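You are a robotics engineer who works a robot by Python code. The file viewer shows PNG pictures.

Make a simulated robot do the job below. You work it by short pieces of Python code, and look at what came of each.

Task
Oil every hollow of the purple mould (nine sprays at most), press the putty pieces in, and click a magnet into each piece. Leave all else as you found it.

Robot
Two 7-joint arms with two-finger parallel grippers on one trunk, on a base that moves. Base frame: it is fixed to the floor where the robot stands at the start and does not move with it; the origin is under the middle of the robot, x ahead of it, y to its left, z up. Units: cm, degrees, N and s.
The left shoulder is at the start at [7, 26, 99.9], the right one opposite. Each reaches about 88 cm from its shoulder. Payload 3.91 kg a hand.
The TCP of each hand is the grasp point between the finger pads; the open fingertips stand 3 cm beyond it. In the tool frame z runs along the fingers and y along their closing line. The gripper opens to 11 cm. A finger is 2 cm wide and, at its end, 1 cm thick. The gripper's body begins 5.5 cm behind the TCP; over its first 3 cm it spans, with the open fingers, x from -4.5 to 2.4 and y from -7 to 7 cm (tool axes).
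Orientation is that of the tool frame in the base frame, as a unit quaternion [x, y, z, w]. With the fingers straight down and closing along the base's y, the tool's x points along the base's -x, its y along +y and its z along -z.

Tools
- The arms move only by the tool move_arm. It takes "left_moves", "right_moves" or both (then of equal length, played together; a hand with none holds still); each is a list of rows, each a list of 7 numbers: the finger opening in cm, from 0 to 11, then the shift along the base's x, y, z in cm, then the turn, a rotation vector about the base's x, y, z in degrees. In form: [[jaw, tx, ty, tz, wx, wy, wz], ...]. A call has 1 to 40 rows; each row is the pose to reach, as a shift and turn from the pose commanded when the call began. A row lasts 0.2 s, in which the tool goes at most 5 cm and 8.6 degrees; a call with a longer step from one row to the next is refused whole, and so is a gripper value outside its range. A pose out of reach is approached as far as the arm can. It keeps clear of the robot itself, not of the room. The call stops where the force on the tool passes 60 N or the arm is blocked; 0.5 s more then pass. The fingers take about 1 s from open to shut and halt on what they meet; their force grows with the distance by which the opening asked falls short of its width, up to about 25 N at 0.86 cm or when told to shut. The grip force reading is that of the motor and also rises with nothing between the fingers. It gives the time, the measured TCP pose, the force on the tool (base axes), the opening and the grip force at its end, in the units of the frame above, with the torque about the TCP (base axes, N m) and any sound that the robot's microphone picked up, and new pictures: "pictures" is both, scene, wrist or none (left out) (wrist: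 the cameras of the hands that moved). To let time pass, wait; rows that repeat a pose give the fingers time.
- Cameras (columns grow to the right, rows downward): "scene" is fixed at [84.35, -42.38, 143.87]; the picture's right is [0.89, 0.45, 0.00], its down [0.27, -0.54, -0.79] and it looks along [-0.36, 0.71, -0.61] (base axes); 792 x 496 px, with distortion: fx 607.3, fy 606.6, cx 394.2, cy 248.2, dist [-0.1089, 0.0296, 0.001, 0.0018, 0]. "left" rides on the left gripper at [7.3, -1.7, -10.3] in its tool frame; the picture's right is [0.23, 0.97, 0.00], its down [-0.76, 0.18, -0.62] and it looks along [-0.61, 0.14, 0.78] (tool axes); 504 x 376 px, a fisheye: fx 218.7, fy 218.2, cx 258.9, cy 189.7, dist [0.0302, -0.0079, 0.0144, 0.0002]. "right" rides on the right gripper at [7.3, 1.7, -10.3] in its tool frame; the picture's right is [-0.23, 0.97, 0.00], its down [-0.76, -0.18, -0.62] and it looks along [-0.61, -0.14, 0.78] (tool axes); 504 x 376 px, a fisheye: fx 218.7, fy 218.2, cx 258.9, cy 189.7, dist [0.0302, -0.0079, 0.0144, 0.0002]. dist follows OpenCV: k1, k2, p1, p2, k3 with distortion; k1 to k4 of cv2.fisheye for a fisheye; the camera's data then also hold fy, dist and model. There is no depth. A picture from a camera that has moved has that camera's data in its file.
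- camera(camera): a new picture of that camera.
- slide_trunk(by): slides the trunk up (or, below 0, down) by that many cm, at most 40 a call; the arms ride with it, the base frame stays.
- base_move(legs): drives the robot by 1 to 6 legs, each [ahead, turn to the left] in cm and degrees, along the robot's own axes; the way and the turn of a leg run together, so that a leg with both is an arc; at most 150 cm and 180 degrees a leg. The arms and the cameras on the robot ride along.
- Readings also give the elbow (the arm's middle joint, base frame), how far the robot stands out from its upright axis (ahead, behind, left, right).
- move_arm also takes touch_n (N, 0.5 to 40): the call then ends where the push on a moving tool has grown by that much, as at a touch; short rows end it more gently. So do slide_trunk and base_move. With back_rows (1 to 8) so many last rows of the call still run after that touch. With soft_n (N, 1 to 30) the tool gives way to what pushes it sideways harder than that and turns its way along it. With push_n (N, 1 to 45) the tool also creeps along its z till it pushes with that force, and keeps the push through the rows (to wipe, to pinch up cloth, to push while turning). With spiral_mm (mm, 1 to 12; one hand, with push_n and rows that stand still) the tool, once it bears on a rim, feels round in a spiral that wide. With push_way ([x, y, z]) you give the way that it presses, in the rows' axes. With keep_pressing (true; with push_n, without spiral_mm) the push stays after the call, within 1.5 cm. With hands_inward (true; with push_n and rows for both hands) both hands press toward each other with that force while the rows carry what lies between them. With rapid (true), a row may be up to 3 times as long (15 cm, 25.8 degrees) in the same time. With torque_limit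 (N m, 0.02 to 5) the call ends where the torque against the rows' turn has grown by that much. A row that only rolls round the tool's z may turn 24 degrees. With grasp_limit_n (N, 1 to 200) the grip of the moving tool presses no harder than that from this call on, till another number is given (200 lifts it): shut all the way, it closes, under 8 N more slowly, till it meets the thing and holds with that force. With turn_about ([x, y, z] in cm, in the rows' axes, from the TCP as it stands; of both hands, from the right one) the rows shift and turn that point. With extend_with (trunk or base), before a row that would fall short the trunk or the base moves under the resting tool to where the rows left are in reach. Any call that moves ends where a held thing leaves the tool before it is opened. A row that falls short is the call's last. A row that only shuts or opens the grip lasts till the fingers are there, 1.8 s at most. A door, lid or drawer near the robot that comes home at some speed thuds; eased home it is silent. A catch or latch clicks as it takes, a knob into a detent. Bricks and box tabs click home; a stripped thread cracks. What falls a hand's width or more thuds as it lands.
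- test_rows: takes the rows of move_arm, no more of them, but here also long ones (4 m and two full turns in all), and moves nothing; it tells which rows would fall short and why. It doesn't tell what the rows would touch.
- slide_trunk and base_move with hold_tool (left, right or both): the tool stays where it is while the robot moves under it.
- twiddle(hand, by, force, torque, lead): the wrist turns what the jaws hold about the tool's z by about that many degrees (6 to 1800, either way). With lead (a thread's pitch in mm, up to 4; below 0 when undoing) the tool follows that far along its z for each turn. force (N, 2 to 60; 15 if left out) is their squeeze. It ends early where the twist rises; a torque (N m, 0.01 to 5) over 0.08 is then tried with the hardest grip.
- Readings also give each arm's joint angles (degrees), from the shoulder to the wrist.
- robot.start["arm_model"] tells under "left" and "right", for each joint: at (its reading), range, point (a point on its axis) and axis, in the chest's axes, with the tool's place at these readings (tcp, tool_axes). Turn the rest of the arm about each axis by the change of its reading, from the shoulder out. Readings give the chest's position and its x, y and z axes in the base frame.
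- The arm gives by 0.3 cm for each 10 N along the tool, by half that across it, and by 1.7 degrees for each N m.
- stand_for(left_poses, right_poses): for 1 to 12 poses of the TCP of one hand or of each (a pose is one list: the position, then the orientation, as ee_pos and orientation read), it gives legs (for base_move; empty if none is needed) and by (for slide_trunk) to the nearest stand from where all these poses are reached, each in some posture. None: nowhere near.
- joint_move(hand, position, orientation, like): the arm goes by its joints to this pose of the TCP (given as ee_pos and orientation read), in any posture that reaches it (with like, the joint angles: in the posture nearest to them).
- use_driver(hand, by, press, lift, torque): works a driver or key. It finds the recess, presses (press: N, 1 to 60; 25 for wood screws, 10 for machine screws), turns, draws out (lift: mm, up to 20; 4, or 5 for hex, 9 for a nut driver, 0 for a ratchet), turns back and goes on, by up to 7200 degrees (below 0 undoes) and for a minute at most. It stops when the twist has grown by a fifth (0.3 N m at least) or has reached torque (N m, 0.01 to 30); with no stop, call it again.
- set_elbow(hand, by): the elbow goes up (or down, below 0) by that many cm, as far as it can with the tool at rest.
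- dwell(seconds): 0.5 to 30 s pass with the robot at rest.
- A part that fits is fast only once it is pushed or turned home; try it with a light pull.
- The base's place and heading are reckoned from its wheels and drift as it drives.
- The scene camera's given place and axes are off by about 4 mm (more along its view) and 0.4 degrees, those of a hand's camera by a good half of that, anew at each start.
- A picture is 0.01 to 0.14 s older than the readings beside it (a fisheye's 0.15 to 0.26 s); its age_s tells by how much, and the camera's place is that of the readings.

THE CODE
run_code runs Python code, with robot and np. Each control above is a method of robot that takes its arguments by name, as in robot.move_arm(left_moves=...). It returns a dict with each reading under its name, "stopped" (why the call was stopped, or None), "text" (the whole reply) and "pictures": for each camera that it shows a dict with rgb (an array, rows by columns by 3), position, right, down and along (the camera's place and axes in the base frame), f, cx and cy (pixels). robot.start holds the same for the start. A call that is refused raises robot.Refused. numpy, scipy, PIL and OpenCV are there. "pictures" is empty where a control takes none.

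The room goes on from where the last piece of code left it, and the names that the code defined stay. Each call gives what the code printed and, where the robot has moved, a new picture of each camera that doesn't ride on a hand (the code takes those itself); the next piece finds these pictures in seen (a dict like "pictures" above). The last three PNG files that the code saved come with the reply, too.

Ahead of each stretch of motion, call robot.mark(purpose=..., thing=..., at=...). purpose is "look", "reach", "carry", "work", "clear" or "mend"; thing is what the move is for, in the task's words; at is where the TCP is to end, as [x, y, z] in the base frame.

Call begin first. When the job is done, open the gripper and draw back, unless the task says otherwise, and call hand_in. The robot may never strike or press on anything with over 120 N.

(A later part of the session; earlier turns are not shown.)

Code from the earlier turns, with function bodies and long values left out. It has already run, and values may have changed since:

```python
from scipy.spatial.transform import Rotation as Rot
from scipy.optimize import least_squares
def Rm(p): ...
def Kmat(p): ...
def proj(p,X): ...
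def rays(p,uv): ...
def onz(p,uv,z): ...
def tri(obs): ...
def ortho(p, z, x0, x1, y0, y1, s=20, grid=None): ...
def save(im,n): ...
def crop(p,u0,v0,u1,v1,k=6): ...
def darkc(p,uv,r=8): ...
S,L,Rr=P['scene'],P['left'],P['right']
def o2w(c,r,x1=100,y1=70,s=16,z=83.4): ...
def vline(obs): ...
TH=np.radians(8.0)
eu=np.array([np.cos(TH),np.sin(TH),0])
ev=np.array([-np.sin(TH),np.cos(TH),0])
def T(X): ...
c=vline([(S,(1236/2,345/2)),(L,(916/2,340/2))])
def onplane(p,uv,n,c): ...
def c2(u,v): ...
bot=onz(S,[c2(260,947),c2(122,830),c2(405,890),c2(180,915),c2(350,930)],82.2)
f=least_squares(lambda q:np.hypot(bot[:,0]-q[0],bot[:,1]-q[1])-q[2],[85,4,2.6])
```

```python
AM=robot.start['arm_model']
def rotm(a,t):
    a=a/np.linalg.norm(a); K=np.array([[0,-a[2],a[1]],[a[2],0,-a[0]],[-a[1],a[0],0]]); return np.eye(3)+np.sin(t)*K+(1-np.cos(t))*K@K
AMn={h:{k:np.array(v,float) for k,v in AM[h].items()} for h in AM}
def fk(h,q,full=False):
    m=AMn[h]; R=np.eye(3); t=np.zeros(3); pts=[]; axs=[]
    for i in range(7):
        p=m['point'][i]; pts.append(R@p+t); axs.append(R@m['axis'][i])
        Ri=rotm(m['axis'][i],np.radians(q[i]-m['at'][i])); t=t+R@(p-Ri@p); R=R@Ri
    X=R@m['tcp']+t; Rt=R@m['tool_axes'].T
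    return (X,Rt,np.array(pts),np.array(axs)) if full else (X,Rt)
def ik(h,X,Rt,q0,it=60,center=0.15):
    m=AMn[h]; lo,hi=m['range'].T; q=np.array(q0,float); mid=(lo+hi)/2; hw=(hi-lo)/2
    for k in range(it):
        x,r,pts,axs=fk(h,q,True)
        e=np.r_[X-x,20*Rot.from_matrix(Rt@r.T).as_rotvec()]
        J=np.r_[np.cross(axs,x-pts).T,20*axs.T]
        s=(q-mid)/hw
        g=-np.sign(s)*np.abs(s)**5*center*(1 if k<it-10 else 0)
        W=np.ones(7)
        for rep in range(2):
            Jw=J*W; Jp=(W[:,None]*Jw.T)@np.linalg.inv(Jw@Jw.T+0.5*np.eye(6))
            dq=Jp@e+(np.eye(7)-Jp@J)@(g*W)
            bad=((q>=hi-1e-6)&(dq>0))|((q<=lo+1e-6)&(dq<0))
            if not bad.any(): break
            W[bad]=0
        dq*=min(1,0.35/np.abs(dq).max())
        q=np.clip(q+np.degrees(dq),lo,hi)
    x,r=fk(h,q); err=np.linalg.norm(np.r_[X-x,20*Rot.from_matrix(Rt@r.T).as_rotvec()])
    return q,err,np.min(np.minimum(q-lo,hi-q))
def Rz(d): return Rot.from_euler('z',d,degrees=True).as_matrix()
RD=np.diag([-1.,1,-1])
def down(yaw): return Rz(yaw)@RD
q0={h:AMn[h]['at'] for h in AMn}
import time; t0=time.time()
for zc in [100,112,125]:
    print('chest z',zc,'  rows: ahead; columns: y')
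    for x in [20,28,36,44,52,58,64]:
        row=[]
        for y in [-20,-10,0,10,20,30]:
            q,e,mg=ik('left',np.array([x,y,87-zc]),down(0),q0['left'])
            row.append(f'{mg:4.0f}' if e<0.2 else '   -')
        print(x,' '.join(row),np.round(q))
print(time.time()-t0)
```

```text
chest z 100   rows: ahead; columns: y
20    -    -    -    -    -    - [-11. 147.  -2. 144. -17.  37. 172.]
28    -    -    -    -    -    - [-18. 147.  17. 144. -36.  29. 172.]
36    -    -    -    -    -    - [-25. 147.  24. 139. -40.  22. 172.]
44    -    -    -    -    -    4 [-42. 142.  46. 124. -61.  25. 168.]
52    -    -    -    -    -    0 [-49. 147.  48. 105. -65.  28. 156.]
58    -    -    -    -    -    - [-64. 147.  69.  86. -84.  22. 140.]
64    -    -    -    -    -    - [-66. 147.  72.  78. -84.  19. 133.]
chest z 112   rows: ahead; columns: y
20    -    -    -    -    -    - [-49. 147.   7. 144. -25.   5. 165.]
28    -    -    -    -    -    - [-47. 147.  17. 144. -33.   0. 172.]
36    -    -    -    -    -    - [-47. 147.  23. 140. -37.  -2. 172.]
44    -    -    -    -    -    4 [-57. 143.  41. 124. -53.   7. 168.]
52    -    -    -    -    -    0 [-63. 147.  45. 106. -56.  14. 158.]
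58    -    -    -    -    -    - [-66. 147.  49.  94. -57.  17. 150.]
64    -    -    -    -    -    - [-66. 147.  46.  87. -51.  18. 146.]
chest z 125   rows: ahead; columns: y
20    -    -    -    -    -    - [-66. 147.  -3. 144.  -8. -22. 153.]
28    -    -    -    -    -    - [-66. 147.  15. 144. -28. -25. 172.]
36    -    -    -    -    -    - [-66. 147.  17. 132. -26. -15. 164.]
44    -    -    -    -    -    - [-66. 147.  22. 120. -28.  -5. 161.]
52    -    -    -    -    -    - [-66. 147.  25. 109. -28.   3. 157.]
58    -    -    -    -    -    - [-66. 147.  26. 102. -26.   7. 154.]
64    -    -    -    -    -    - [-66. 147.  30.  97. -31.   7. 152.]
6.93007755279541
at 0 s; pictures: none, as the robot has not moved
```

```python
def fkb(h,Q):
    m=AMn[h]; n=len(Q); R=np.tile(np.eye(3),(n,1,1)); t=np.zeros((n,3)); pts=np.zeros((n,7,3)); axs=np.zeros((n,7,3))
    for i in range(7):
        p=m['point'][i]; a=m['axis'][i]/np.linalg.norm(m['axis'][i]); pts[:,i]=R@p+t; axs[:,i]=R@a
        K=np.array([[0,-a[2],a[1]],[a[2],0,-a[0]],[-a[1],a[0],0]]); th=np.radians(Q[:,i]-m['at'][i])[:,None,None]
        Ri=np.eye(3)+np.sin(th)*K+(1-np.cos(th))*(K@K)
        t=t+np.einsum('nij,nj->ni',R,p-Ri@p); R=R@Ri
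    return R@m['tcp']+t,R@m['tool_axes'].T,pts,axs
def ikb(h,X,Rt,Q,it=60,center=0.15):
    m=AMn[h]; lo,hi=m['range'].T; Q=np.array(Q,float); mid=(lo+hi)/2; hw=(hi-lo)/2; n=len(Q)
    def E(x,r): return np.c_[X-x,20*Rot.from_matrix(Rt@r.transpose(0,2,1)).as_rotvec()]
    for k in range(it):
        x,r,pts,axs=fkb(h,Q); e=E(x,r)
        J=np.concatenate([np.cross(axs,x[:,None]-pts),20*axs],2).transpose(0,2,1)
        s=(Q-mid)/hw; g=-np.sign(s)*np.abs(s)**5*center*(1 if k<it-8 else 0); W=np.ones((n,7))
        for rep in range(2):
            Jw=J*W[:,None]; Jp=Jw.transpose(0,2,1)@np.linalg.inv(Jw@Jw.transpose(0,2,1)+0.5*np.eye(6))
            gw=g*W; dq=np.einsum('nij,nj->ni',Jp,e-np.einsum('nij,nj->ni',J,gw))+gw
            bad=((Q>=hi-1e-6)&(dq>0))|((Q<=lo+1e-6)&(dq<0)); W[bad]=0
        dq*=np.minimum(1,0.35/np.maximum(1e-9,np.abs(dq).max(1)))[:,None]
        Q=np.clip(Q+np.degrees(dq),lo,hi)
    x,r,pts,axs=fkb(h,Q)
    return Q,np.linalg.norm(E(x,r),axis=1),np.minimum(Q-lo,hi-Q).min(1),pts
rng=np.random.default_rng(0)
def best(h,Xs,Rs,ns=16,seeds=None):
    lo,hi=AMn[h]['range'].T; n=len(Xs)
    Q=rng.uniform(lo,hi,(n*ns,7))*0.8+0.1*(lo+hi) if seeds is None else np.tile(seeds,(n,1))
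    if seeds is not None: ns=len(seeds)
    Q,e,mg,pts=ikb(h,np.repeat(Xs,ns,0),np.repeat(Rs,ns,0),Q)
    sc=np.where(e<0.2,mg,-e).reshape(n,ns); i=sc.argmax(1)
    return sc.max(1),Q.reshape(n,ns,7)[np.arange(n),i],pts.reshape(n,ns,7,3)[np.arange(n),i]
t0=time.time()
xs=[20,28,36,44,52,58,64]; ys=[-20,-10,0,10,20,30,40]
for zc in [100,112,125,138]:
    print('chest z',zc,'  rows: ahead; columns: y',ys)
    Xs=np.array([[x,y,87-zc] for x in xs for y in ys],float)
    sc,Q,pts=best('left',Xs,np.array([down(0)]*len(Xs)))
    for i,x in enumerate(xs): print(x,np.round(sc[i*7:i*7+7]).astype(int),np.round(Q[i*7+3]).astype(int),np.round(pts[i*7+3,3]))
print(time.time()-t0)
```

```text
chest z 100   rows: ahead; columns: y [-20, -10, 0, 10, 20, 30, 40]
20 [ -6   2   2  -5 -10 -10  -6] [ 170  -15 -132  144    2   27 -130] [15. 14. 35.]
28 [-5  6 11 -9 -4 -4 -1] [ -53  147   85  144  -60   27 -138] [34. 44. 20.]
36 [-7  8 23 11  3  0  9] [ 127   15 -104  133  -62   23 -150] [37. 33. 22.]
44 [-3 -9 11  5 -2  5 13] [ 128   13 -115  117  -60   26 -167] [37. 32. 22.]
52 [ -4   3 -13   0   6   8   6] [ 116   13 -104   96  -79   24  172] [41. 31. 16.]
58 [-6 -1  6  8  9  7 10] [ 117    7 -114   79  -76   30  160] [41. 28. 16.]
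64 [-8 -3  3  6  7  8  7] [ 114   -2 -123   54  -78   39  143] [42. 22. 14.]
chest z 112   rows: ahead; columns: y [-20, -10, 0, 10, 20, 30, 40]
20 [ -7  -2   1  -5  -9 -10  -6] [ 135  -23 -130  144  -21    0 -126] [33.  9. 22.]
28 [ -6   0 -12  -1  -8  -4  -1] [ 141  -23 -147  144   -6   -7 -140] [31. 10. 25.]
36 [-3  4 10 11  3  0  9] [ 110   10 -112  133  -64    3 -150] [43. 30. 12.]
44 [-3  4 10 -4 -2  5 14] [ 94  18 -94 107 -84   9 172] [44. 35.  3.]
52 [-4  3  0  0  6 10  8] [ 100   14 -102   96  -79    8  172] [44. 32.  6.]
58 [-8 -1  6  9 10 10  9] [ 101    9 -109   79  -75   14  160] [44. 29.  6.]
64 [-9 -4  4  7  9  9  8] [  99    1 -113   54  -77   21  144] [45. 24.  5.]
chest z 125   rows: ahead; columns: y [-20, -10, 0, 10, 20, 30, 40]
20 [-2 -2  0  0 -4 -4 -1] [  96  -23 -138  144  -51  -34 -118] [41.  9.  1.]
28 [-2  0 -5 -4 -2  0  6] [ -21  -23   -5  139  -42 -115   33] [ -3.  11. -34.]
36 [-3 -3 16 13  1  2 12] [  91    9 -119  123  -65  -15 -159] [45. 29. -1.]
44 [-3  2  3  0  0 13 13] [  99    6 -130  109  -50   -3 -172] [45. 28.  4.]
52 [-6  3  7  7 11 13 13] [  84   12 -104   87  -75   -5  165] [44. 31. -5.]
58 [-8 -2  6  9 11 12 13] [  83    8 -102   68  -75   -1  150] [45. 28. -5.]
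64 [-9 -4  6  8 10 11 12] [  43  -11  -11   62    0 -107   16] [ 35.  18. -25.]
chest z 138   rows: ahead; columns: y [-20, -10, 0, 10, 20, 30, 40]
20 [ 2 10  9 11 14 13 19] [  62   -1 -129  123  -73  -44 -143] [ 40.  23. -19.]
28 [ 0 11 14  8 10 17 26] [ -13    0  -25  117  -20 -107   44] [  1.  24. -38.]
36 [-2  9 10  8  8 17 21] [   2    5  -38  107   18 -107   21] [ 11.  27. -38.]
44 [-4  5 13 11 13 17 22] [   9   -3  -24   95    3 -104   22] [ 16.  22. -37.]
52 [-8  1 10 15 15 19 19] [  22   -6  -27   76   30 -100   -2] [ 24.  21. -34.]
58 [-10  -4  10  18  19  22  26] [ 38  -5 -11  50 -57 -87  69] [ 33.  22. -28.]
64 [-12  -6  -1  16  26  29  30] [ 51  -7 -18  26 -34 -73  50] [ 38.  20. -21.]
3.955658435821533
at 0 s; pictures: none, as the robot has not moved
```

```python
def side(phi,pitch):
    # fingers toward heading phi, pitched down, camera on top
    z=np.array([np.cos(np.radians(pitch)),0,-np.sin(np.radians(pitch))]); x=np.array([np.sin(np.radians(pitch)),0,np.cos(np.radians(pitch))])
    return Rz(phi)@np.c_[x,np.cross(z,x),z]
ub,vb=29,12.5
can=np.array([84.8-ub,-7.85-vb,90.])
for zc in [108,115,122,130,138]:
    combos=[(ph,pi) for ph in [-20,-35,-50,-65,-80,-95] for pi in [10,25]]
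    sc,Q,pts=best('left',np.array([can-[0,0,zc]]*len(combos)),np.array([side(*c) for c in combos]),ns=24)
    print(zc)
    for c,s,q in zip(combos,sc,Q):
        if s>-0.5: print('  ',c,round(s,1),np.round(q).astype(int))
for uv in [(505,97),(420,75),(600,55),(375,10),(635,5)]: print(onz(Rr,np.array(uv)/2,5),onz(Rr,np.array(uv)/2,15))
```

```text
108
   (-20, 10) 11.7 [  80  -11 -109   91   13  -83  -88]
   (-20, 25) 12.3 [  63  -11  -78   91   -6  -83 -105]
   (-35, 10) 19.9 [  68   -3  -98   95   26  -62 -119]
   (-35, 25) 17.9 [ 72  -5 -80  93 -35 -64 -77]
   (-50, 10) 26.2 [  68    3  -91   96    8  -43 -111]
   (-50, 25) 23.5 [ 77   1 -86  94 -28 -45 -83]
   (-65, 10) 29.5 [  68    6  -86   92   -4  -22 -110]
   (-65, 25) 26.8 [ 79   4 -88  91 -24 -24 -91]
   (-80, 10) 30.0 [  73    7  -90   84   -6    1 -106]
   (-80, 25) 27.4 [ 82   4 -91  83 -23  -2 -98]
   (-95, 10) 27.1 [  75    4  -89   72  -14   24 -111]
   (-95, 25) 24.6 [  87    2 -100   73  -16   21 -100]
115
   (-20, 10) 9.1 [  60  -14 -109   78   59  -67 -137]
   (-20, 25) 13.4 [ 63 -10 -91  86   2 -78 -99]
   (-35, 10) 19.0 [  59   -4 -100   87   36  -53 -129]
   (-35, 25) 19.5 [ 64  -4 -89  90  -9 -62 -98]
   (-50, 10) 25.5 [  58    2  -92   89   15  -36 -122]
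   (-50, 25) 24.0 [ 67   1 -89  90 -15 -44 -98]
   (-65, 10) 28.6 [  63    6  -92   86    4  -17 -115]
   (-65, 25) 26.6 [  70    4  -89   86  -18  -23 -102]
   (-80, 10) 28.5 [  66    6  -91   78   -4    5 -114]
   (-80, 25) 26.5 [  73    4  -91   79  -20   -2 -107]
   (-95, 10) 24.9 [  70    2  -94   65   -8   28 -114]
   (-95, 25) 23.3 [  77    0  -95   67  -22   21 -112]
122
   (-20, 10) 8.4 [  51  -15 -109   68   57  -57 -134]
   (-20, 25) 12.3 [  60  -11 -102   78   15  -71 -102]
   (-35, 10) 17.7 [  50   -5  -99   77   38  -42 -133]
   (-35, 25) 18.9 [  56   -4  -92   83    9  -56 -114]
   (-50, 10) 23.9 [  50    1  -92   80   20  -27 -128]
   (-50, 25) 23.4 [  56    0  -87   83   -5  -39 -114]
   (-65, 10) 26.5 [  52    4  -87   77    4   -9 -126]
   (-65, 25) 25.5 [  62    3  -90   79  -12  -20 -111]
   (-80, 10) 25.9 [  57    3  -88   68   -5   11 -124]
   (-80, 25) 24.8 [  65    2  -90   71  -18    1 -116]
   (-95, 10) 21.1 [  64   -2  -96   53   -7   35 -120]
   (-95, 25) 20.6 [  70   -2  -96   58  -21   24 -120]
130
   (-20, 10) 5.4 [  41  -18 -107   51   52  -42 -128]
   (-20, 25) 9.7 [  50  -13 -104   64   28  -60 -113]
   (-35, 10) 14.4 [  41   -9  -98   62   39  -28 -132]
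   (-35, 25) 16.6 [  48   -6  -95   71   18  -44 -122]
   (-50, 10) 20.1 [  45   -3  -95   65   24  -15 -128]
   (-50, 25) 21.1 [  50   -2  -91   72    4  -29 -121]
   (-65, 10) 22.3 [  46   -1  -89   62    8    3 -129]
   (-65, 25) 22.7 [  54    0  -90   67   -6  -12 -121]
   (-80, 10) 20.4 [  51   -3  -89   51   -2   22 -129]
   (-80, 25) 21.0 [  58   -2  -92   58  -14    8 -124]
   (-95, 10) 11.4 [  57  -12 -101   28   -1   49 -122]
   (-95, 25) 14.6 [  64   -8 -105   42  -12   33 -121]
138
   (-20, 25) 4.1 [  43  -19 -109   43   27  -46 -106]
   (-35, 10) 5.7 [  32  -17  -91   35   37   -7 -130]
   (-35, 25) 11.5 [  42  -12 -100   52   22  -31 -118]
   (-50, 10) 12.1 [  34  -11  -81   42   19    6 -139]
   (-50, 25) 15.9 [  43   -7  -93   54   10  -16 -124]
   (-65, 10) 12.8 [  41  -10  -92   35   14   20 -128]
   (-65, 25) 16.6 [  48   -6  -95   49    0    1 -124]
   (-80, 25) 12.3 [  52  -11 -100   34   -6   23 -125]
[[27.28551604 -5.82983906  5.        ]] [[27.0147779  -5.48825513 15.        ]]
[[ 16.45894743 -23.89729378   5.        ]] [[ 17.1538326  -21.94427079  15.        ]]
[[21.51761974 18.25171056  5.        ]] [[21.76132116 16.44545739 15.        ]]
[[ -2.72696362 -29.6263805    5.        ]] [[ -0.3208841  -27.16237939  15.        ]]
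[[10.45022474 28.74769146  5.        ]] [[11.68102881 26.00530015 15.        ]]
at 0 s; pictures: none, as the robot has not moved
```

```python
def H(R,t): M=np.eye(4); M[:3,:3]=R; M[:3,3]=t; return M
def track(h,poses,q,center=0.15):
    out=[]
    for X,R in poses:
        Q,e,mg,pts=ikb(h,X[None],R[None],np.array([q]),it=14,center=center); q=Q[0]; out.append((q,e[0],mg[0],pts[0]))
    return out
def interp(A,B,n):
    rv=Rot.from_matrix(B[1]@A[1].T).as_rotvec()
    return [(A[0]+(B[0]-A[0])*s,Rot.from_rotvec(rv*s).as_matrix()@A[1]) for s in np.arange(1,n+1)/n]
def Ry(d): return Rot.from_euler('y',d,degrees=True).as_matrix()
def Rx(d): return Rot.from_euler('x',d,degrees=True).as_matrix()
# can frame: origin at nozzle height on the axis, x = nozzle, z = axis
def canpose(target,head,beta,d):
    R=Rz(head)@Ry(beta); return H(R,np.asarray(target)-R[:,0]*(d+0.9))
for zc in [125,135]:
  for phi in [-60,-80]:
    C0=H(Rz(-98),[can[0],can[1],98.3]); G0=H(side(phi,22),can); CG=np.linalg.inv(C0)@G0
    sc,Q,_=best('left',np.array([can-[0,0,zc]]),np.array([G0[:3,:3]]),seeds=np.array([[54,0,-90,67,-6,-12,-121.]]))
    for head in [-90,-110]:
      for beta in [55,70,85]:
        A=(can-[0,0,zc],G0[:3,:3]); q=Q[0]; res=[]; Xs=[];Rs=[]
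        for v in [3.5,15.5,27.5]:
            C=canpose([85.5-ub,v-vb,84],head,beta,15); G=C@CG; B=(G[:3,3]-[0,0,zc],G[:3,:3])
            o=track('left',interp(A,B,5),q); q=o[-1][0]; A=B; res.append(round(min(x[2] if x[1]<.3 else -x[1] for x in o)))
            a=C[:3,2]; X=C[:3,3]+a*(0.8+3)-[0,0,zc]; z=-a; x=-C[:3,0]
            Xs.append(X); Rs.append(np.c_[x,np.cross(z,x),z])
        s2,Q2,_=best('right',np.array(Xs),np.array(Rs),ns=12)
        print(zc,phi,head,beta,'L',res,np.round(q).astype(int),'R',np.round(s2),np.round(Q2[1]).astype(int))
```

```text
125 -60 -90 55 L [13, 16, 27] [  76   55  -93  113  -50  -36 -117] R [50. 38. 20.] [  81   15  -96   83  -29   13 -109]
125 -60 -90 70 L [6, 10, 14] [  97   38 -114  116  -67  -39  -91] R [48. 47. 30.] [  76   24  -97   87  -14   21 -112]
125 -60 -90 85 L [3, 5, 9] [ 109   16 -131  116  -75  -31  -70] R [53. 48. 37.] [  70   29  -99   85    3   33 -112]
125 -60 -110 55 L [31, 36, 28] [  79   52  -97   97  -40  -15 -144] R [45. 40. 22.] [  74   17  -85   90  -34  -11 -101]
125 -60 -110 70 L [17, 19, 25] [  88   46 -100  107  -53  -31 -134] R [42. 46. 33.] [  54   24  -64   98  -32  -10 -119]
125 -60 -110 85 L [6, 9, 14] [ 101   31 -116  113  -67  -40 -111] R [42. 44. 40.] [  47   31  -66  100  -13    3 -126]
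125 -80 -90 55 L [21, 22, 25] [  86   50 -100  101  -58  -10 -123] R [45. 38. 20.] [  75   15  -84   82  -40   10 -116]
125 -80 -90 70 L [12, 14, 17] [ 100   37 -114  105  -67  -13 -107] R [51. 47. 30.] [  74   24  -92   86  -19   20 -115]
125 -80 -90 85 L [5, 8, 11] [ 109   18 -126  104  -73   -8  -93] R [46. 52. 37.] [  63   29  -85   85  -10   32 -120]
125 -80 -110 55 L [29, 31, 24] [  91   42 -109   83  -52    7 -148] R [46. 40. 22.] [ 76  17 -90  90 -30 -10 -99]
125 -80 -110 70 L [19, 20, 22] [  98   36 -111   94  -62   -7 -136] R [42. 46. 33.] [  59   25  -72   98  -26   -9 -116]
125 -80 -110 85 L [10, 11, 14] [ 106   24 -120  101  -69  -14 -120] R [42. 41. 40.] [  40   27  -53  100  -25    1 -131]
135 -60 -90 55 L [27, 33, 38] [  62   52  -94  102  -31  -38 -134] R [47. 35. 16.] [  68   12  -90   72  -33   13 -125]
135 -60 -90 70 L [4, 7, 17] [  76   41 -104  107  -57  -50 -109] R [46. 43. 26.] [  66   20  -98   75  -12   26 -122]
135 -60 -90 85 L [1, 2, 7] [  92   17 -127  106  -75  -43  -75] R [48. 47. 32.] [  59   24  -96   70    2   41 -122]
135 -60 -110 55 L [26, 32, 23] [  73   47 -107   87  -24  -13 -149] R [53. 37. 19.] [  66   14  -92   81  -23   -8 -111]
135 -60 -110 70 L [26, 31, 26] [  76   44 -104   99  -37  -35 -146] R [49. 47. 30.] [  55   24  -85   87  -11   -1 -122]
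135 -60 -110 85 L [7, 9, 16] [  83   33 -109  104  -58  -51 -127] R [51. 50. 36.] [  54   29  -96   86   14   13 -122]
135 -80 -90 55 L [26, 30, 33] [  72   47  -97   92  -48  -15 -134] R [47. 35. 16.] [  69   12  -93   72  -30   14 -123]
135 -80 -90 70 L [13, 15, 19] [  84   37 -108   97  -63  -23 -116] R [45. 43. 26.] [  63   20  -90   74  -20   25 -127]
135 -80 -90 85 L [3, 5, 11] [  94   19 -123   96  -72  -20  -97] R [46. 47. 32.] [  59   24  -95   70    0   41 -123]
135 -80 -110 55 L [23, 30, 20] [  81   38 -113   74  -41    6 -152] R [51. 37. 19.] [  68   14  -96   81  -20   -7 -108]
135 -80 -110 70 L [23, 25, 27] [  85   35 -110   86  -54  -14 -144] R [45. 47. 29.] [  59   24  -92   87   -5   -1 -119]
135 -80 -110 85 L [11, 11, 15] [  91   24 -116   94  -66  -25 -126] R [49. 49. 36.] [  53   29  -95   87   13   13 -123]
at 0 s; pictures: none, as the robot has not moved
```

```python
pcs={'fishA':(63.6,42.2),'berryA':(57.9,35.2),'shellA':(53.7,23.8),'starA':(64.3,27.4),'heartA':(76.4,38.2),'heartB':(87.6,44.5),'fishB':(72.5,19.4),'shellB':(58.9,4.4),'berryB':(64.8,-8.9),'starB':(75.9,-7.7),
'm1':(53.8,14.1),'m7':(55.3,-13),'m8':(70.3,10.3),'m10':(90.7,-8.3),'f27':(88.3,27),'f15':(88.3,15),'f9':(88.3,9),'f3':(88.3,3),'n27':(82.3,27),'n15':(82.3,15),'n9':(82.3,9),'n3':(82.3,3)}
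def sweep(h,X,yaws,seeds):
    n=len(yaws); ns=len(seeds)
    Q,e,mg,pts=ikb(h,np.tile(X,(n*ns,1)),np.repeat([down(y) for y in yaws],ns,0),np.tile(seeds,(n,1)))
    sc=np.where((e<0.2)&(np.abs(Q[:,5])<78),mg,-1).reshape(n,ns); i=sc.argmax(1)
    return sc.max(1),Q.reshape(n,ns,7)[np.arange(n),i]
seeds=np.array([[70,10,-100,90,-60,-20,j] for j in (-150,-60,60,150)]+[[50,10,-70,80,-50,-50,j] for j in (-150,-60,60,150)],float)
yaws=[-135,-90,-45,0,45,90,135,180]
for ub,zc in [(29,135),(29,142),(26,138)]:
    print(ub,zc,yaws)
    for k,(u,v) in pcs.items():
        s=''
        for h in ['left','right']:
            if (h=='left' and v>5) or (h=='right' and v<20):
                sc,Q=sweep(h,np.array([u-ub,v-vb,87.-zc]),yaws,seeds); s+=f' {h} {np.round(sc).astype(int)} {np.round(Q[3]).astype(int)}'
        print('  ',k,s)
```

```text
29 135 [-135, -90, -45, 0, 45, 90, 135, 180]
   fishA  left [18 18 17 15 14 18 18 18] [  62   48 -101  118  -69  -32  156]
   berryA  left [15 15 14 -1 16 15 15 15] [  84   17 -147  129  -42  -37 -172]
   shellA  left [13 12  7 14 13 13 13 13] [  70    4 -126  125  -70  -38 -149]
   starA  left [16 16 14  0 18 17 16 16] [  85    9 -139  115  -45  -23 -172]
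   heartA  left [19 19 18 14  9 21 19 19] [ 67  35 -97  93 -70 -20 146]
   heartB  left [20 19 19 15  7 27 21 20] [ 69  29 -94  58 -69  -8 118]
   fishB  left [17 17 14  3 21 18 17 17] [  67   10 -100   90  -76  -23  169] right [10 10  9  3 10 10 10 10] [ 62 -11 -91  64 -81 -27 163]
   shellB  right [15 15 15 13 12 14 14 15] [  73    4 -123  116  -66  -29 -159]
   berryB  right [17 17 19  1 16 17 17 17] [  66   33 -106  115  -72  -31  171]
   starB  right [19 20 16 12 17 18 18 19] [ 67  28 -98  93 -72 -21 153]
   m1  left [12 11  4 13 12 12 12 12] [  71  -10 -123  114  -70  -29 -146] right [10 10 10  9  5 10 10 10] [  70  -14 -122  109  -70  -27 -146]
   m7  right [14 14 14 -1 14 14 14 14] [  83   18 -147  131  -39  -43 -172]
   m8  left [15 15 12  0 16 16 15 15] [  82  -11 -128   86  -53   -6 -172] right [16 17 20  0 13 16 16 16] [  84   -6 -131   93  -50   -8 -172]
   m10  right [19 25  6 13 17 18 18 19] [ 69  12 -91  42 -71  -9 119]
   f27  left [18 17 16 11 10 23 18 18] [ 68   9 -91  49 -73 -13 128]
   f15  left [13 13 13 13 13 10 13 13] [ 58 -10 -42  24 -68 -58  97] right [ 6 -1 -1  7  7  7  7  7] [ 52 -16 -25  27 -46 -76  73]
   f9  left [ 5  5  5  5 -1 -1  5  5] [ 51 -18 -25  27 -41 -77  69] right [13 12 14 14 14 14 14 14] [ 52  -9 -27  32 -66 -73  89]
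   f3  right [18 22 12 10 15 16 17 17] [ 67   1 -87  40 -74 -16 127]
   n27  left [18 18 16 11 15 21 18 18] [ 68  16 -95  72 -73 -17 145]
   n15  left [16 16 14  7 18 19 16 16] [ 65  -2 -89  54 -77 -21 144] right [12 12  9  7 12 12 12 12] [ 63 -11 -81  40 -77 -28 136]
   n9  left [10 10 10  7  7 10 10 10] [ 62 -13 -78  37 -77 -30 133] right [17 19 19  8 14 16 16 17] [ 66   0 -90  57 -76 -20 144]
   n3  right [18 20 18 10 15 17 17 18] [ 67   9 -93  67 -74 -18 146]
29 142 [-135, -90, -45, 0, 45, 90, 135, 180]
   fishA  left [24 23 22 19  4 26 24 24] [ 45  46 -88 105 -65 -37 140]
   berryA  left [19 19 18 13 20 20 19 19] [ 45  37 -95 113 -71 -45 159]
   shellA  left [14 13 11  5 15 14 14 14] [  61    9 -126  112  -63  -42 -167]
   starA  left [18 18 16 10 24 19 18 18] [ 51  23 -95 100 -74 -39 162]
   heartA  left [23 22 21 17  5 27 23 23] [ 54  32 -87  80 -67 -26 132]
   heartB  left [24 24 26 20 24 27 26 25] [ 60  22 -86  40 -64 -11 104]
   fishB  left [18 18 16  9 23 20 18 19] [ 52   9 -87  75 -75 -35 151] right [10 10  7 10 10 10 10 10] [ 40 -13 -56  48 -74 -63 125]
   shellB  right [15 16 18  1 12 15 15 15] [  66    4 -127  104  -57  -32 -171]
   berryB  right [20 22 17 14 18 20 20 20] [ 49  33 -92 102 -70 -38 153]
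   starB  right [22 25 10 14 20 21 22 22] [ 54  26 -87  79 -70 -29 138]
   m1  left [12 11  8 11 13 12 12 12] [  61   -7 -125  101  -65  -34 -161] right [11 11 12 11  7 10 11 11] [  60  -11 -124   96  -66  -32 -161]
   m7  right [21 22 16 15 19 20 20 21] [ 41  43 -93 116 -69 -48 155]
   m8  left [16 15 13  5 15 17 16 16] [ 47  -4 -80  64 -79 -43 150] right [17 18 22  6 14 16 17 17] [ 50   3 -86  73 -78 -38 154]
   m10  right [21 20 27 25 27 27 27 22] [ 49   5 -26  27 -53 -61  63]
   f27  left [23 25 23 24 25 23 23 24] [ 47   2 -33  32 -60 -60  79]
   f15  left [10 10 10 10 10  8  9 10] [ 46 -13 -25  26 -28 -70  53] right [-1 -1 -1 -1 -1 -1 -1 -1] [  75  -22 -147   41  -40   21 -172]
   f9  left [-1 -1 -1 -1 -1 -1 -1 -1] [  74  -23 -147   40  -40   22 -172] right [11  9 11 12 12 12 12 12] [ 46 -11 -26  26 -32 -70  57]
   f3  right [17 14 19 19 19 19 19 19] [ 49  -4 -35  27 -54 -60  77]
   n27  left [21 21 19 14 10 26 22 22] [ 56  12 -82  56 -70 -27 127]
   n15  left [17 16 17 16 13 16 17 16] [ 49  -6 -56  36 -68 -50 109] right [ 9  5 10 10 10 10 10 10] [ 42 -13 -36  35 -50 -70  84]
   n9  left [8 8 8 9 8 4 8 9] [ 43 -14 -36  33 -47 -70  81] right [18 17 14 17 17 18 18 18] [ 40  -6 -33  44 -62 -71  90]
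   n3  right [21 25 13 13 18 20 20 21] [ 55   5 -79  50 -71 -30 126]
26 138 [-135, -90, -45, 0, 45, 90, 135, 180]
   fishA  left [20 20 19 16  8 22 20 21] [ 56  46 -95 108 -68 -31 147]
   berryA  left [17 17 16  4 20 18 17 17] [  57   36 -103  117  -71  -38  168]
   shellA  left [14 14 12  8 15 14 14 14] [  67    9 -124  117  -65  -36 -164]
   starA  left [17 17 15  4 21 18 18 18] [  61   23 -100  102  -74  -31  168]
   heartA  left [21 20 19 15  6 24 21 21] [ 62  31 -92  80 -69 -20 135]
   heartB  left [21 21 23 17 21 26 24 22] [ 66  19 -91  34 -67  -5 104]
   fishB  left [17 17 15  8 24 19 18 18] [ 61   9 -93  77 -76 -26 155] right [9 9 6 5 9 9 9 9] [ 53 -13 -74  47 -79 -42 141]
   shellB  right [15 16 17  2 13 15 15 15] [  72    5 -125  107  -59  -27 -170]
   berryB  right [19 20 20 13 17 18 18 19] [ 60  32 -99 105 -71 -31 159]
   starB  right [20 23 11 13 18 19 20 20] [ 63  25 -93  80 -71 -22 142]
   m1  left [13 12  9 14 14 13 13 13] [  68   -7 -123  105  -66  -29 -158] right [12 12 13 12  8 11 12 12] [  68  -11 -122  101  -66  -26 -158]
   m7  right [17 18 19  7 16 17 17 17] [  55   41 -103  121  -70  -41  165]
   m8  left [15 15 12  5 15 17 15 15] [ 58  -4 -89  66 -79 -31 157] right [16 18 22  7 14 16 16 17] [ 60   3 -93  75 -77 -28 160]
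   m10  right [12 10 26 24 26 25 26 20] [ 51   3 -16  26 -48 -70  54]
   f27  left [23 23 22 23 23 21 20 23] [ 52   0 -27  28 -59 -66  74]
   f15  left [ 9  9  9  9  8 -1  2  9] [ 50 -14 -20  24 -23 -74  45] right [-1 -1 -1 -1 -1 -1 -1 -1] [  79  -21 -147   41  -39   25 -172]
   f9  left [-1 -1 -1 -1 -1 -1 -1 -1] [  79  -22 -147   40  -39   26 -172] right [ 5 -1 10 10 10 10 10 10] [ 50 -13 -20  25 -28 -74  50]
   f3  right [16  9 17 18 18 18 18 18] [ 51  -5 -23  27 -49 -70  67]
   n27  left [19 19 17 12 10 24 20 20] [ 63  11 -88  55 -72 -19 130]
   n15  left [15 14 14 14 12 14 14 14] [ 46  -9 -30  38 -65 -73  91] right [8 1 8 8 8 8 8 8] [ 49 -15 -33  30 -54 -71  85]
   n9  left [7 7 7 7 0 0 7 7] [ 48 -16 -31  30 -49 -72  80] right [16 16 14 15 15 16 16 16] [ 46  -8 -29  39 -67 -73  92]
   n3  right [19 23 13 11 16 18 18 19] [ 62   4 -85  48 -73 -22 129]
at 0 s; pictures: none, as the robot has not moved
```

```python
ST=dict(robot.start); LOG=[]
def upd(r,show=True,hands=('left','right')):
    ST.update({k:v for k,v in r.items() if k!='pictures'}); LOG.append({k:v for k,v in r.items() if k!='pictures'})
    if show:
        print('t',r.get('time'),'stopped:',r.get('stopped'),{k:v for k,v in r.items() if not k.startswith(('left_','right_','chest','stands','trunk','robot x','text','pictures','time','stopped'))})
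        for h in hands: print(' ',h,r[h+'_ee_pos'],'F',r[h+'_wrist_force'],'open',r[h+'_opening'],r[h+'_gripper_force'],'q',r[h+'_joint angles'])
    return r
def pose(h): return np.array(ST[h+'_ee_pos'],float),Rot.from_quat(ST[h+'_orientation']).as_matrix()
def quat(R): return [float(x) for x in Rot.from_matrix(R).as_quat()]
def dense(h,wps,blend=3.0,start=None):
    # wps: list of (pos,R,jaw); polyline with rounded corners
    p0,R0=pose(h) if start is None else start[:2]; j0=JAW[h] if start is None else start[2]
    pts=[(np.array(p0,float),R0,j0)]+[(np.array(p,float),R,j) for p,R,j in wps]
    # scalar parameter s runs over the waypoints
    V=np.array([np.r_[p,i] for i,(p,R,j) in enumerate(pts)]); out=[V[0]]
    ln=np.linalg.norm(np.diff(V[:,:3],axis=0),axis=1)
    for i in range(1,len(V)):
        if i<len(V)-1:
            fa=min(0.5,blend/max(ln[i-1],1e-6)); fb=min(0.5,blend/max(ln[i],1e-6))
            a=V[i]+(V[i-1]-V[i])*fa; b=V[i]+(V[i+1]-V[i])*fb; l=out[-1]
            out+= [l+(a-l)*t for t in np.linspace(0,1,41)[1:]]
            out+= [(1-t)**2*a+2*t*(1-t)*V[i]+t*t*b for t in np.linspace(0,1,31)[1:]]
        else:
            l=out[-1]; out+=[l+(V[i]-l)*t for t in np.linspace(0,1,41)[1:]]
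    res=[]
    for v in out:
        i=min(int(v[3]),len(pts)-2); t=v[3]-i
        rv=Rot.from_matrix(pts[i+1][1]@pts[i][1].T).as_rotvec()
        res.append((v[:3],Rot.from_rotvec(rv*t).as_matrix()@pts[i][1],pts[i][2]+(pts[i+1][2]-pts[i][2])*t))
    return res
def plan(h,wps,vmax=4.0,wmax=8.0,blend=3.0,n=None,start=None,ease=True):
    D=dense(h,wps,blend,start); Pp=np.array([d[0] for d in D]); Rs=Rot.from_matrix([d[1] for d in D]); J=np.array([d[2] for d in D])
    dl=np.linalg.norm(np.diff(Pp,axis=0),axis=1)/vmax; da=np.degrees((Rs[1:]*Rs[:-1].inv()).magnitude())/wmax
    c=np.r_[0,np.cumsum(np.maximum(np.maximum(dl,da),np.abs(np.diff(J))/2.2)+1e-9)]
    N=max(1,int(np.ceil(c[-1]+(1.2 if ease else 0)-1e-4))) if n is None else n
    w=np.ones(N)
    if ease and N>=3: w[0]=0.5; w[-1]=0.35
    s=np.cumsum(w)/w.sum()*c[-1]; out=[]
    for x in s:
        k=min(np.searchsorted(c,x,side='right')-1,len(c)-2); t=np.clip((x-c[k])/(c[k+1]-c[k]),0,1)
        rv=(Rs[k+1]*Rs[k].inv()).as_rotvec()
        out.append((Pp[k]+(Pp[k+1]-Pp[k])*t,(Rot.from_rotvec(rv*t)*Rs[k]).as_matrix(),J[k]+(J[k+1]-J[k])*t))
    return out
def rows(h,seq,base=None):
    p0,R0=pose(h) if base is None else base; out=[]; prev=np.zeros(3)
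    for p,R,j in seq:
        rv=Rot.from_matrix(R@R0.T).as_rotvec(); a=np.linalg.norm(rv)
        if a>1e-6:
            alt=rv*(1-2*np.pi/a)
            if np.linalg.norm(alt-prev)<np.linalg.norm(rv-prev): rv=alt
        prev=rv
        out.append([float(np.clip(round(j,2),0,11))]+[float(round(x,3)) for x in np.r_[p-p0,np.degrees(rv)]])
    return out
JAW={'left':11.,'right':11.}
def go(h,seq,show=True,**kw):
    r=robot.move_arm(**{h+'_moves':rows(h,seq)},**kw); JAW[h]=seq[-1][2]; return upd(r,show,(h,))
def test(h,seq): 
    r=robot.test_rows(**{h+'_moves':rows(h,seq)}); return r['text'] if isinstance(r,dict) else r
robot.mark(purpose='reach',thing='spray can',at=[76.5,20,101])
r=upd(robot.slide_trunk(by=35)); print(r['text'])
seqR=plan('right',[([42,-32,112],side(55,30),0.)])
print(len(seqR),test('right',seqR))
Xl=np.array([48.,-3.,101.]); Rl=side(-68,26)
sc,Q,_=best('left',np.array([Xl-[0,0,135]]),np.array([Rl]),seeds=np.array([[54,0,-90,67,-6,-12,-121.]])); print(sc,Q)
```

```text
t 4.9 stopped: None {}
  left [45.5, 43.09, 141.58] F [0.8, -1.1, -0.5] open 10.98 0.0 q [-19.3, 146.9, 28.3, 91.0, -83.9, 52.1, 118.9]
  right [31.61, -3.72, 141.8] F [0.3, -0.2, -0.1] open 11.02 0.0 q [141.0, 8.9, -79.1, 111.6, -83.9, 53.2, -159.0]
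time: 4.9
left_ee_pos: [45.5, 43.09, 141.58]
left_orientation: [0.0, 1.0, 0.0, 0.002]
left_wrist_force: [0.8, -1.1, -0.5]
left_moment: [0.01, 0.01, -0.03]
left_opening: 10.98
left_gripper_force: 0.0
left_joint angles: [-19.3, 146.9, 28.3, 91.0, -83.9, 52.1, 118.9]
left_elbow: [20.09, 45.42, 164.46]
right_ee_pos: [31.61, -3.72, 141.8]
right_orientation: [0.0, 1.0, 0.0, 0.0]
right_wrist_force: [0.3, -0.2, -0.1]
right_moment: [0.02, 0.02, 0.0]
right_opening: 11.02
right_gripper_force: 0.0
right_joint angles: [141.0, 8.9, -79.1, 111.6, -83.9, 53.2, -159.0]
right_elbow: [30.29, -28.8, 164.47]
trunk travel left (down, up): [-85.9, 8.1]
robot x, y, heading: [-0.16, -0.22, -0.0]
stands out: [50.6, 28.4, 53.6, 35.5]
chest position: [0.1, -0.06, 134.58]
chest axes: [[1.0, 0.0, -0.0001], [0.0, 1.0, 0.0], [0.0001, 0.0, 1.0]]
18 every row is in reach
[34.50802394] [[  52.25231581   30.40512611  -85.32017896  109.49197606  -13.69641728
   -21.2310746  -120.11782143]]
at 5 s; pictures: scene
```

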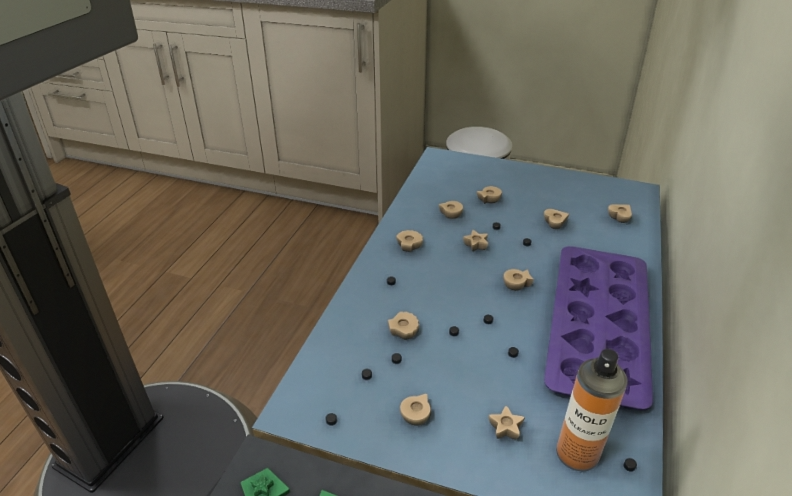

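```python
def snap(c,n=1):
    ps=[robot.camera(camera=c)['pictures'][c] for i in range(n)]
    p=dict(ps[-1]); 
    if n>1: p['rgb']=np.clip(np.mean([q['rgb'].astype(float) for q in ps],0)+.5,0,255).astype(np.uint8)
    p['cam']=c
    if c!='scene': p['tool']=pose(c)
    p['t']=ST['time']
    return p
SREF=snap('scene',8)
robot.mark(purpose='reach',thing='spray can button',at=[42,-32,112])
go('right',seqR)
robot.mark(purpose='reach',thing='spray can',at=[48,-3,101])
r=upd(robot.joint_move(hand='left',position=[48,-3,101],orientation=quat(Rl),like=[52,30,-85,109,-14,-21,-120]))
print(r['stands out'],r['chest position'],r['left_elbow'],r['right_elbow'])
L1=snap('left',3); R1=snap('right',3)
save(crop(L1,0,0,504,376,2),'a.png'); save(crop(R1,0,0,504,376,2),'b.png')
```

```text
t 9.0 stopped: None {"right joints allow a turn about the tool's z of": [280.0, -60.0]}
  right [41.77, -31.84, 112.09] F [-0.3, -1.1, 0.4] open 0.01 19.2 q [77.1, 88.8, -101.2, 131.3, -14.8, 4.3, -111.4]
t 14.8 stopped: None {}
  left [48.05, -2.95, 100.84] F [-0.1, 0.4, -0.4] open 10.98 0.0 q [51.5, 30.3, -84.4, 109.6, -14.1, -21.6, -120.5]
  right [41.64, -31.9, 111.88] F [0.8, 1.2, 0.5] open 0.01 20.1 q [77.3, 88.8, -101.2, 131.3, -14.8, 4.7, -111.1]
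[55.2, 28.4, 48.9, 70.8] [0.08, -0.17, 134.88] [34.07, 42.21, 113.71] [10.42, -63.86, 133.48]
at 15 s; pictures: scene, a.png, b.png
```

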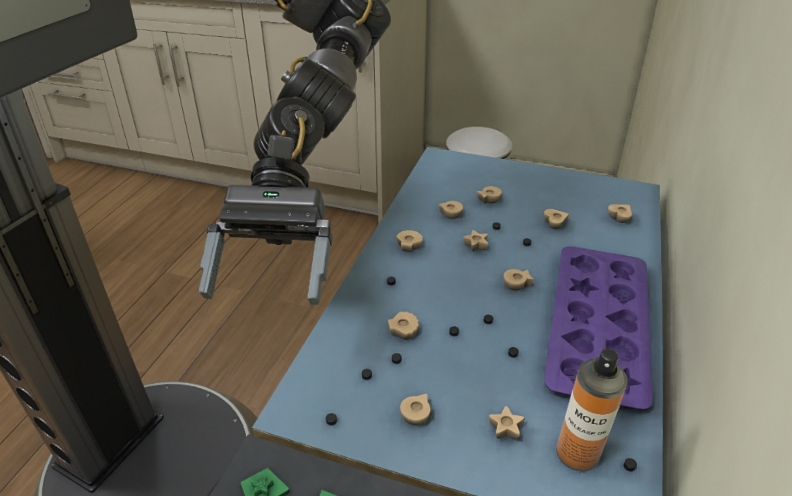

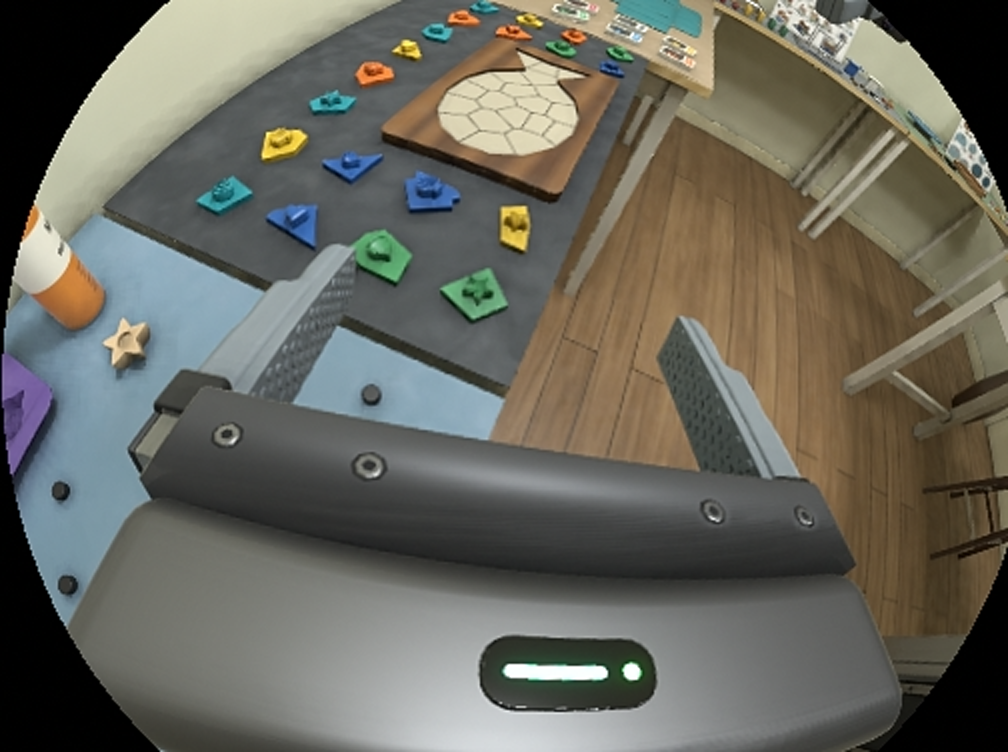

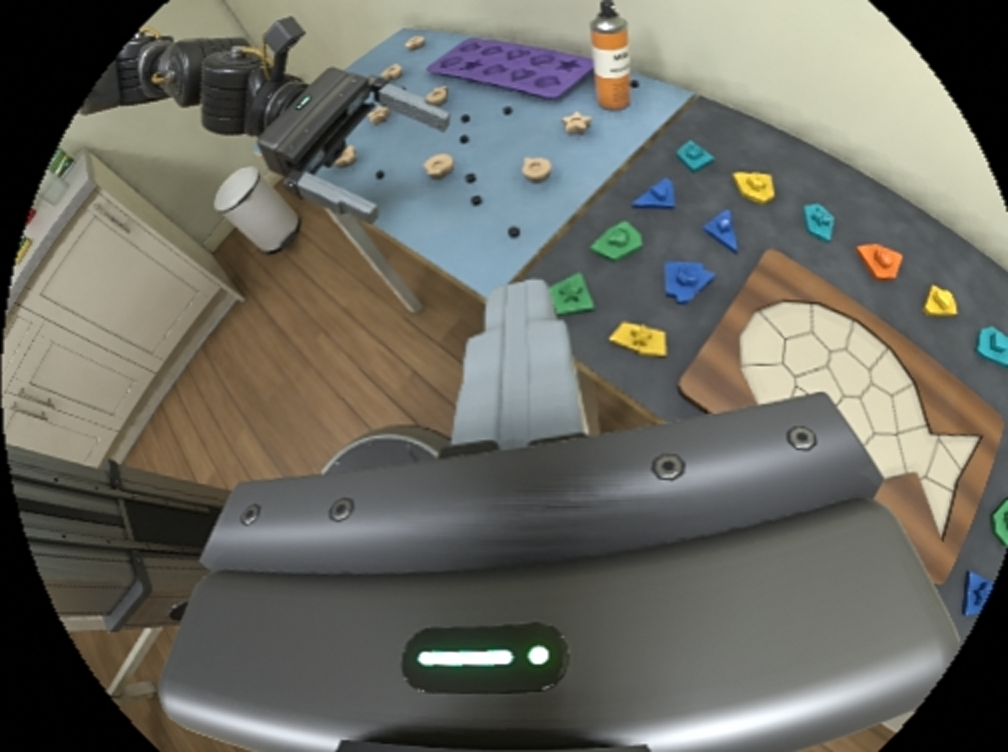

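```python
robot.mark(purpose='reach',thing='spray can',at=[75.4,20.2,101])
r=upd(robot.base_move(legs=[[8,39.7],[17,0],[8,-31.7]]))
print(r['robot x, y, heading'],r['chest position'],r['chest axes'])
L2=snap('left',3); R2=snap('right',3); S2=snap('scene',4)
save(crop(L2,0,0,504,376,2),'a.png'); save(crop(R2,0,0,504,376,2),'b.png')
```

```text
t 20.1 stopped: None {}
  left [76.64, 20.22, 101.06] F [0.8, -0.3, -0.7] open 10.98 0.1 q [51.6, 30.4, -84.3, 109.4, -14.3, -20.8, -120.6]
  right [74.27, -9.36, 111.98] F [0.6, -0.9, -0.2] open 0.01 19.8 q [77.0, 88.9, -101.1, 131.3, -14.6, 4.7, -111.3]
[28.47, 16.89, 7.5] [28.5, 16.65, 134.91] [[0.9912, 0.1321, -0.0001], [-0.1321, 0.9912, 0.0007], [0.0002, -0.0007, 1.0]]
at 20 s; pictures: scene, a.png, b.png
```

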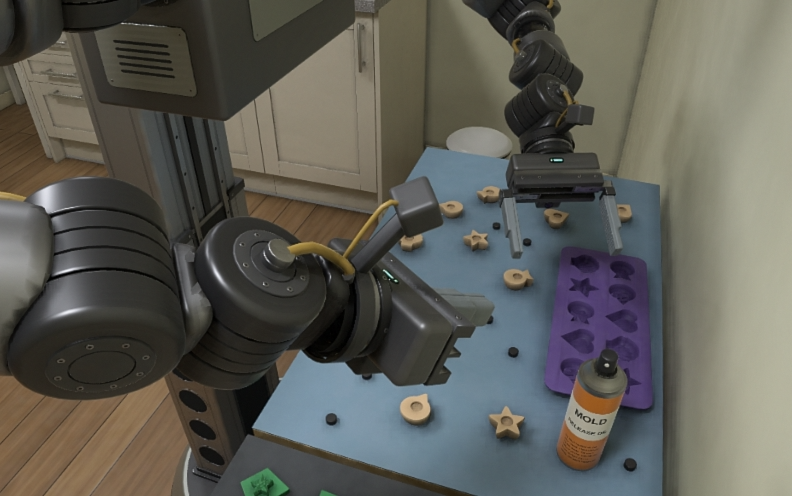

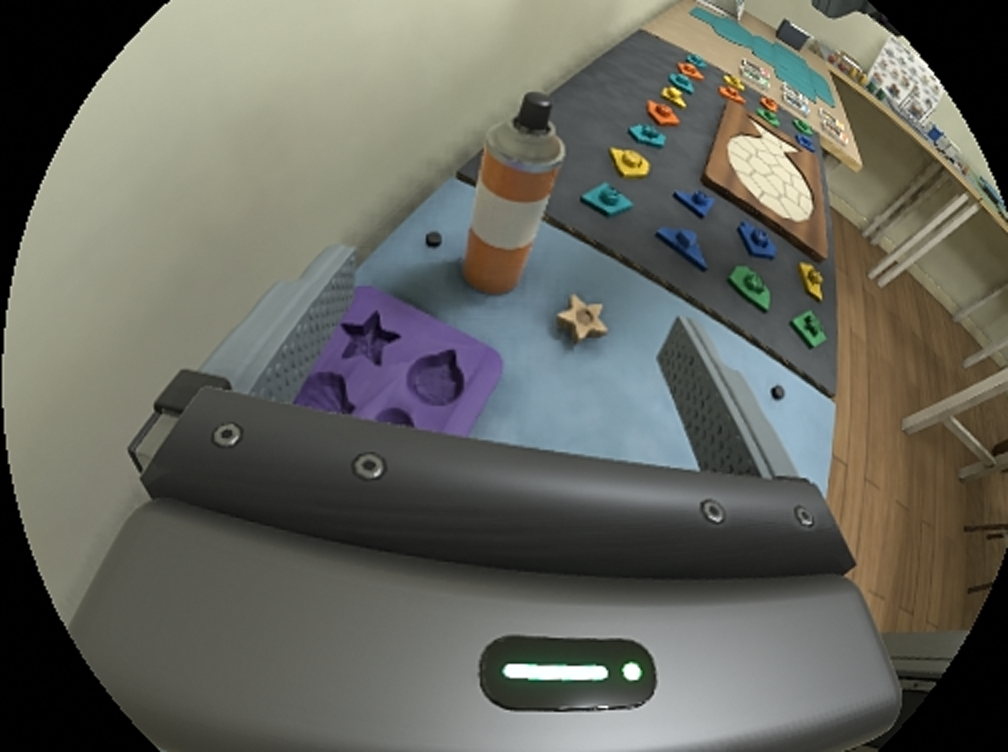

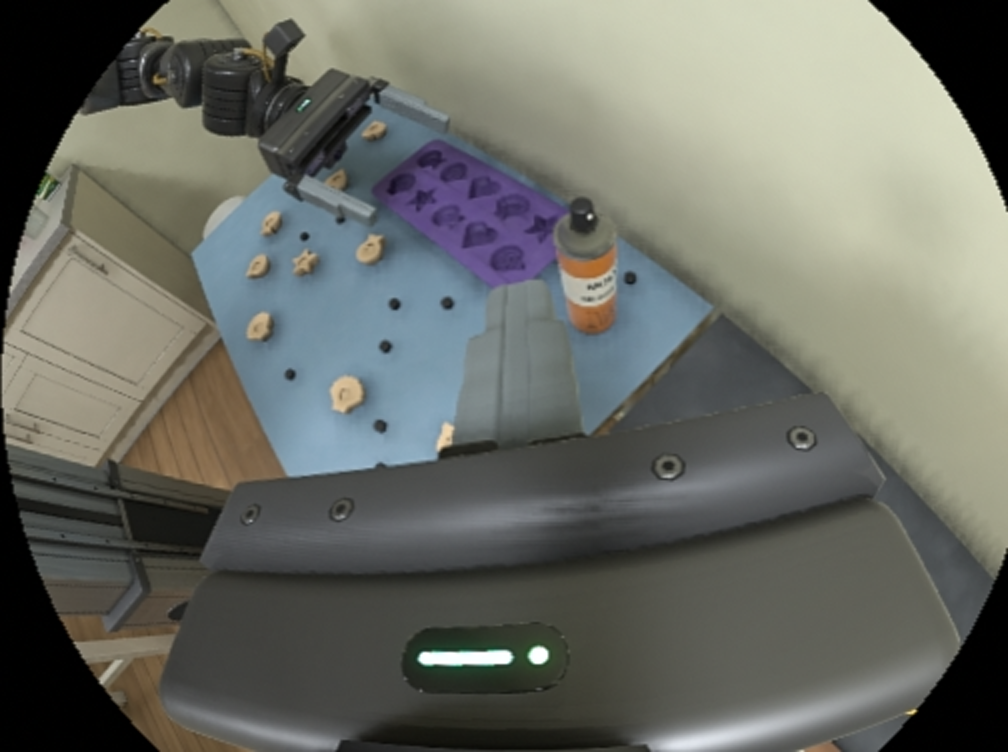

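```python
L['cam']='left'; Rr['cam']='right'; S['cam']='scene'
L['tool']=(np.array(robot.start['left_ee_pos']),Rot.from_quat(robot.start['left_orientation']).as_matrix())
Rr['tool']=(np.array(robot.start['right_ee_pos']),Rot.from_quat(robot.start['right_orientation']).as_matrix())
for p in (L,Rr,L1,R1): p['pre']=True
CAL={'scene':np.zeros(6),'left':np.zeros(6),'right':np.zeros(6),'drift':np.zeros(3)}
def cal(p,C=None):
    C=C or CAL; c=C[p['cam']]; q=dict(p); R=Rm(p)
    pos=p['position']+c[:3]@R; R=Rot.from_rotvec(np.radians(c[3:6])).as_matrix()@R
    if p.get('pre') or p['cam']=='scene':
        d=C['drift']; Z=Rz(d[2]); o=np.array([28.,17,0]); pos=Z@(pos-o)+o+[d[0],d[1],0]; R=R@Z.T
    q['position']=pos; q['right'],q['down'],q['along']=R; return q
mag_uv={'m1':(782,561),'m2':(993,452),'m3':(1054,484),'m4':(908,662),'m5':(793,716),'m6':(733,748),'m7':(662,838),'m8':(976,638),'m9':(1026,704),'m10':(1260,929)}
OBS=[]
for k,uv in mag_uv.items(): OBS.append((SREF,k,darkc(SREF,np.array(uv)/2,10)))
for p,d,r in [(L,{'m1':(260,205),'m2':(477,339),'m3':(446,384),'m4':(221,318),'m5':(153,267),'m6':(122,244),'m7':(72,235)},6),
          (Rr,{'m7':(560,412),'m6':(635,402),'m5':(673,410),'m2':(913,371),'m3':(888,408)},5),
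          (L1,{'m7':(371,394),'m9':(61,491),'m8':(68,584)},7),
          (R1,{'m7':(514,232),'m6':(476,200),'m5':(471,178),'m4':(464,139),'m8':(465,118),'m9':(508,110),'m1':(380,174)},5),
          (L2,{'m10':(433,239),'m7':(778,392)},6),
          (R2,{'m10':(630,278),'m9':(447,303),'m8':(394,304),'m4':(385,346),'m5':(380,426),'m1':(290,374),'m2':(305,236)},5)]:
    for k,uv in d.items(): OBS.append((p,k,darkc(p,np.array(uv)/2,r)))
MAG={k:onz(SREF,uv,82.5)[0] for p,k,uv in OBS if p is SREF}
def BA():
    names=list(MAG)
    def unpack(x):
        C={'scene':x[0:6],'left':x[6:12],'right':x[12:18],'drift':x[18:21]}
        return C,{k:np.r_[x[22+2*i:24+2*i],x[21]] for i,k in enumerate(names)}
    sig=np.r_[[.3,.3,.5],[.3]*3,[.15]*3,[.2]*3,[.15]*3,[.2]*3,1,1,1]
    def f(x):
        C,M=unpack(x); cache={}
        r=[]
        for p,k,uv in OBS:
            if id(p) not in cache: cache[id(p)]=cal(p,C)
            r.append((proj(cache[id(p)],M[k])[0]-uv)/0.25)
        return np.r_[np.ravel(r),x[:21]/sig]
    x0=np.r_[CAL['scene'],CAL['left'],CAL['right'],CAL['drift'],82.5,np.ravel([MAG[k][:2] for k in names])]
    s=least_squares(f,x0,loss='soft_l1'); C,M=unpack(s.x); CAL.update(C); MAG.update(M)
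    res=s.fun[:-21].reshape(-1,2)*.25; print('rms',res.std(),np.abs(res).max()); 
    cov=np.linalg.inv(s.jac.T@s.jac); print(np.round(np.sqrt(np.diag(cov))[:24],2))
    return res
res=BA()
np.set_printoptions(precision=2,suppress=True,linewidth=170)
print(CAL); print(MAG)
a=cal(SREF); b=cal(L2); c=cal(R2)
print('btn top',tri([(a,c2(487,137)),(b,(538/2-.25,101/2-.25)),(c,(581/2-.25,207/2-.25))]))
print('nozzle',tri([(a,c2(467,212)),(c,(590/2-.25,216/2-.25))]))
save(np.hstack([crop(L2,220,35,300,155,7),crop(R2,260,70,340,190,7)]),'a.png')
```

```text
rms 0.11358904032075652 0.3938980462771724
[0.2  0.19 0.15 0.11 0.13 0.13 0.09 0.09 0.1  0.14 0.09 0.09 0.08 0.1
 0.13 0.1  0.08 0.08 0.05 0.1  0.12 0.07 0.08 0.09]
{'scene': array([ 0.04, -0.08,  0.09,  0.08,  0.09, -0.31]), 'left': array([ 0.06,  0.15,  0.51, -0.08, -0.12,  0.19]), 'right': array([-0.01, -0.05,  0.04,  0.24,  0.12,  0.21]), 'drift': array([0.81, 0.34, 0.26])}
{'m1': array([52.26, 21.98, 82.5 ]), 'm2': array([62.  , 43.23, 82.5 ]), 'm3': array([68.18, 41.07, 82.5 ]), 'm4': array([65.18, 16.17, 82.5 ]), 'm5': array([60.24,  7.96, 82.5 ]), 'm6': array([57.98,  3.72, 82.5 ]), 'm7': array([57.57, -4.55, 82.5 ]), 'm8': array([68.71, 20.6 , 82.5 ]), 'm9': array([73.99, 16.01, 82.5 ]), 'm10': array([91.75,  5.11, 82.5 ])}
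btn top (array([85.8 ,  4.31, 98.96]), [array([-0.8,  1.2]), array([-0.6, -0.8]), array([-0.7, -0.2])])
nozzle (array([85.88,  3.19, 98.75]), [array([ 0.1, -0.2]), array([0. , 0.2])])
at 20 s; pictures: a.png
```

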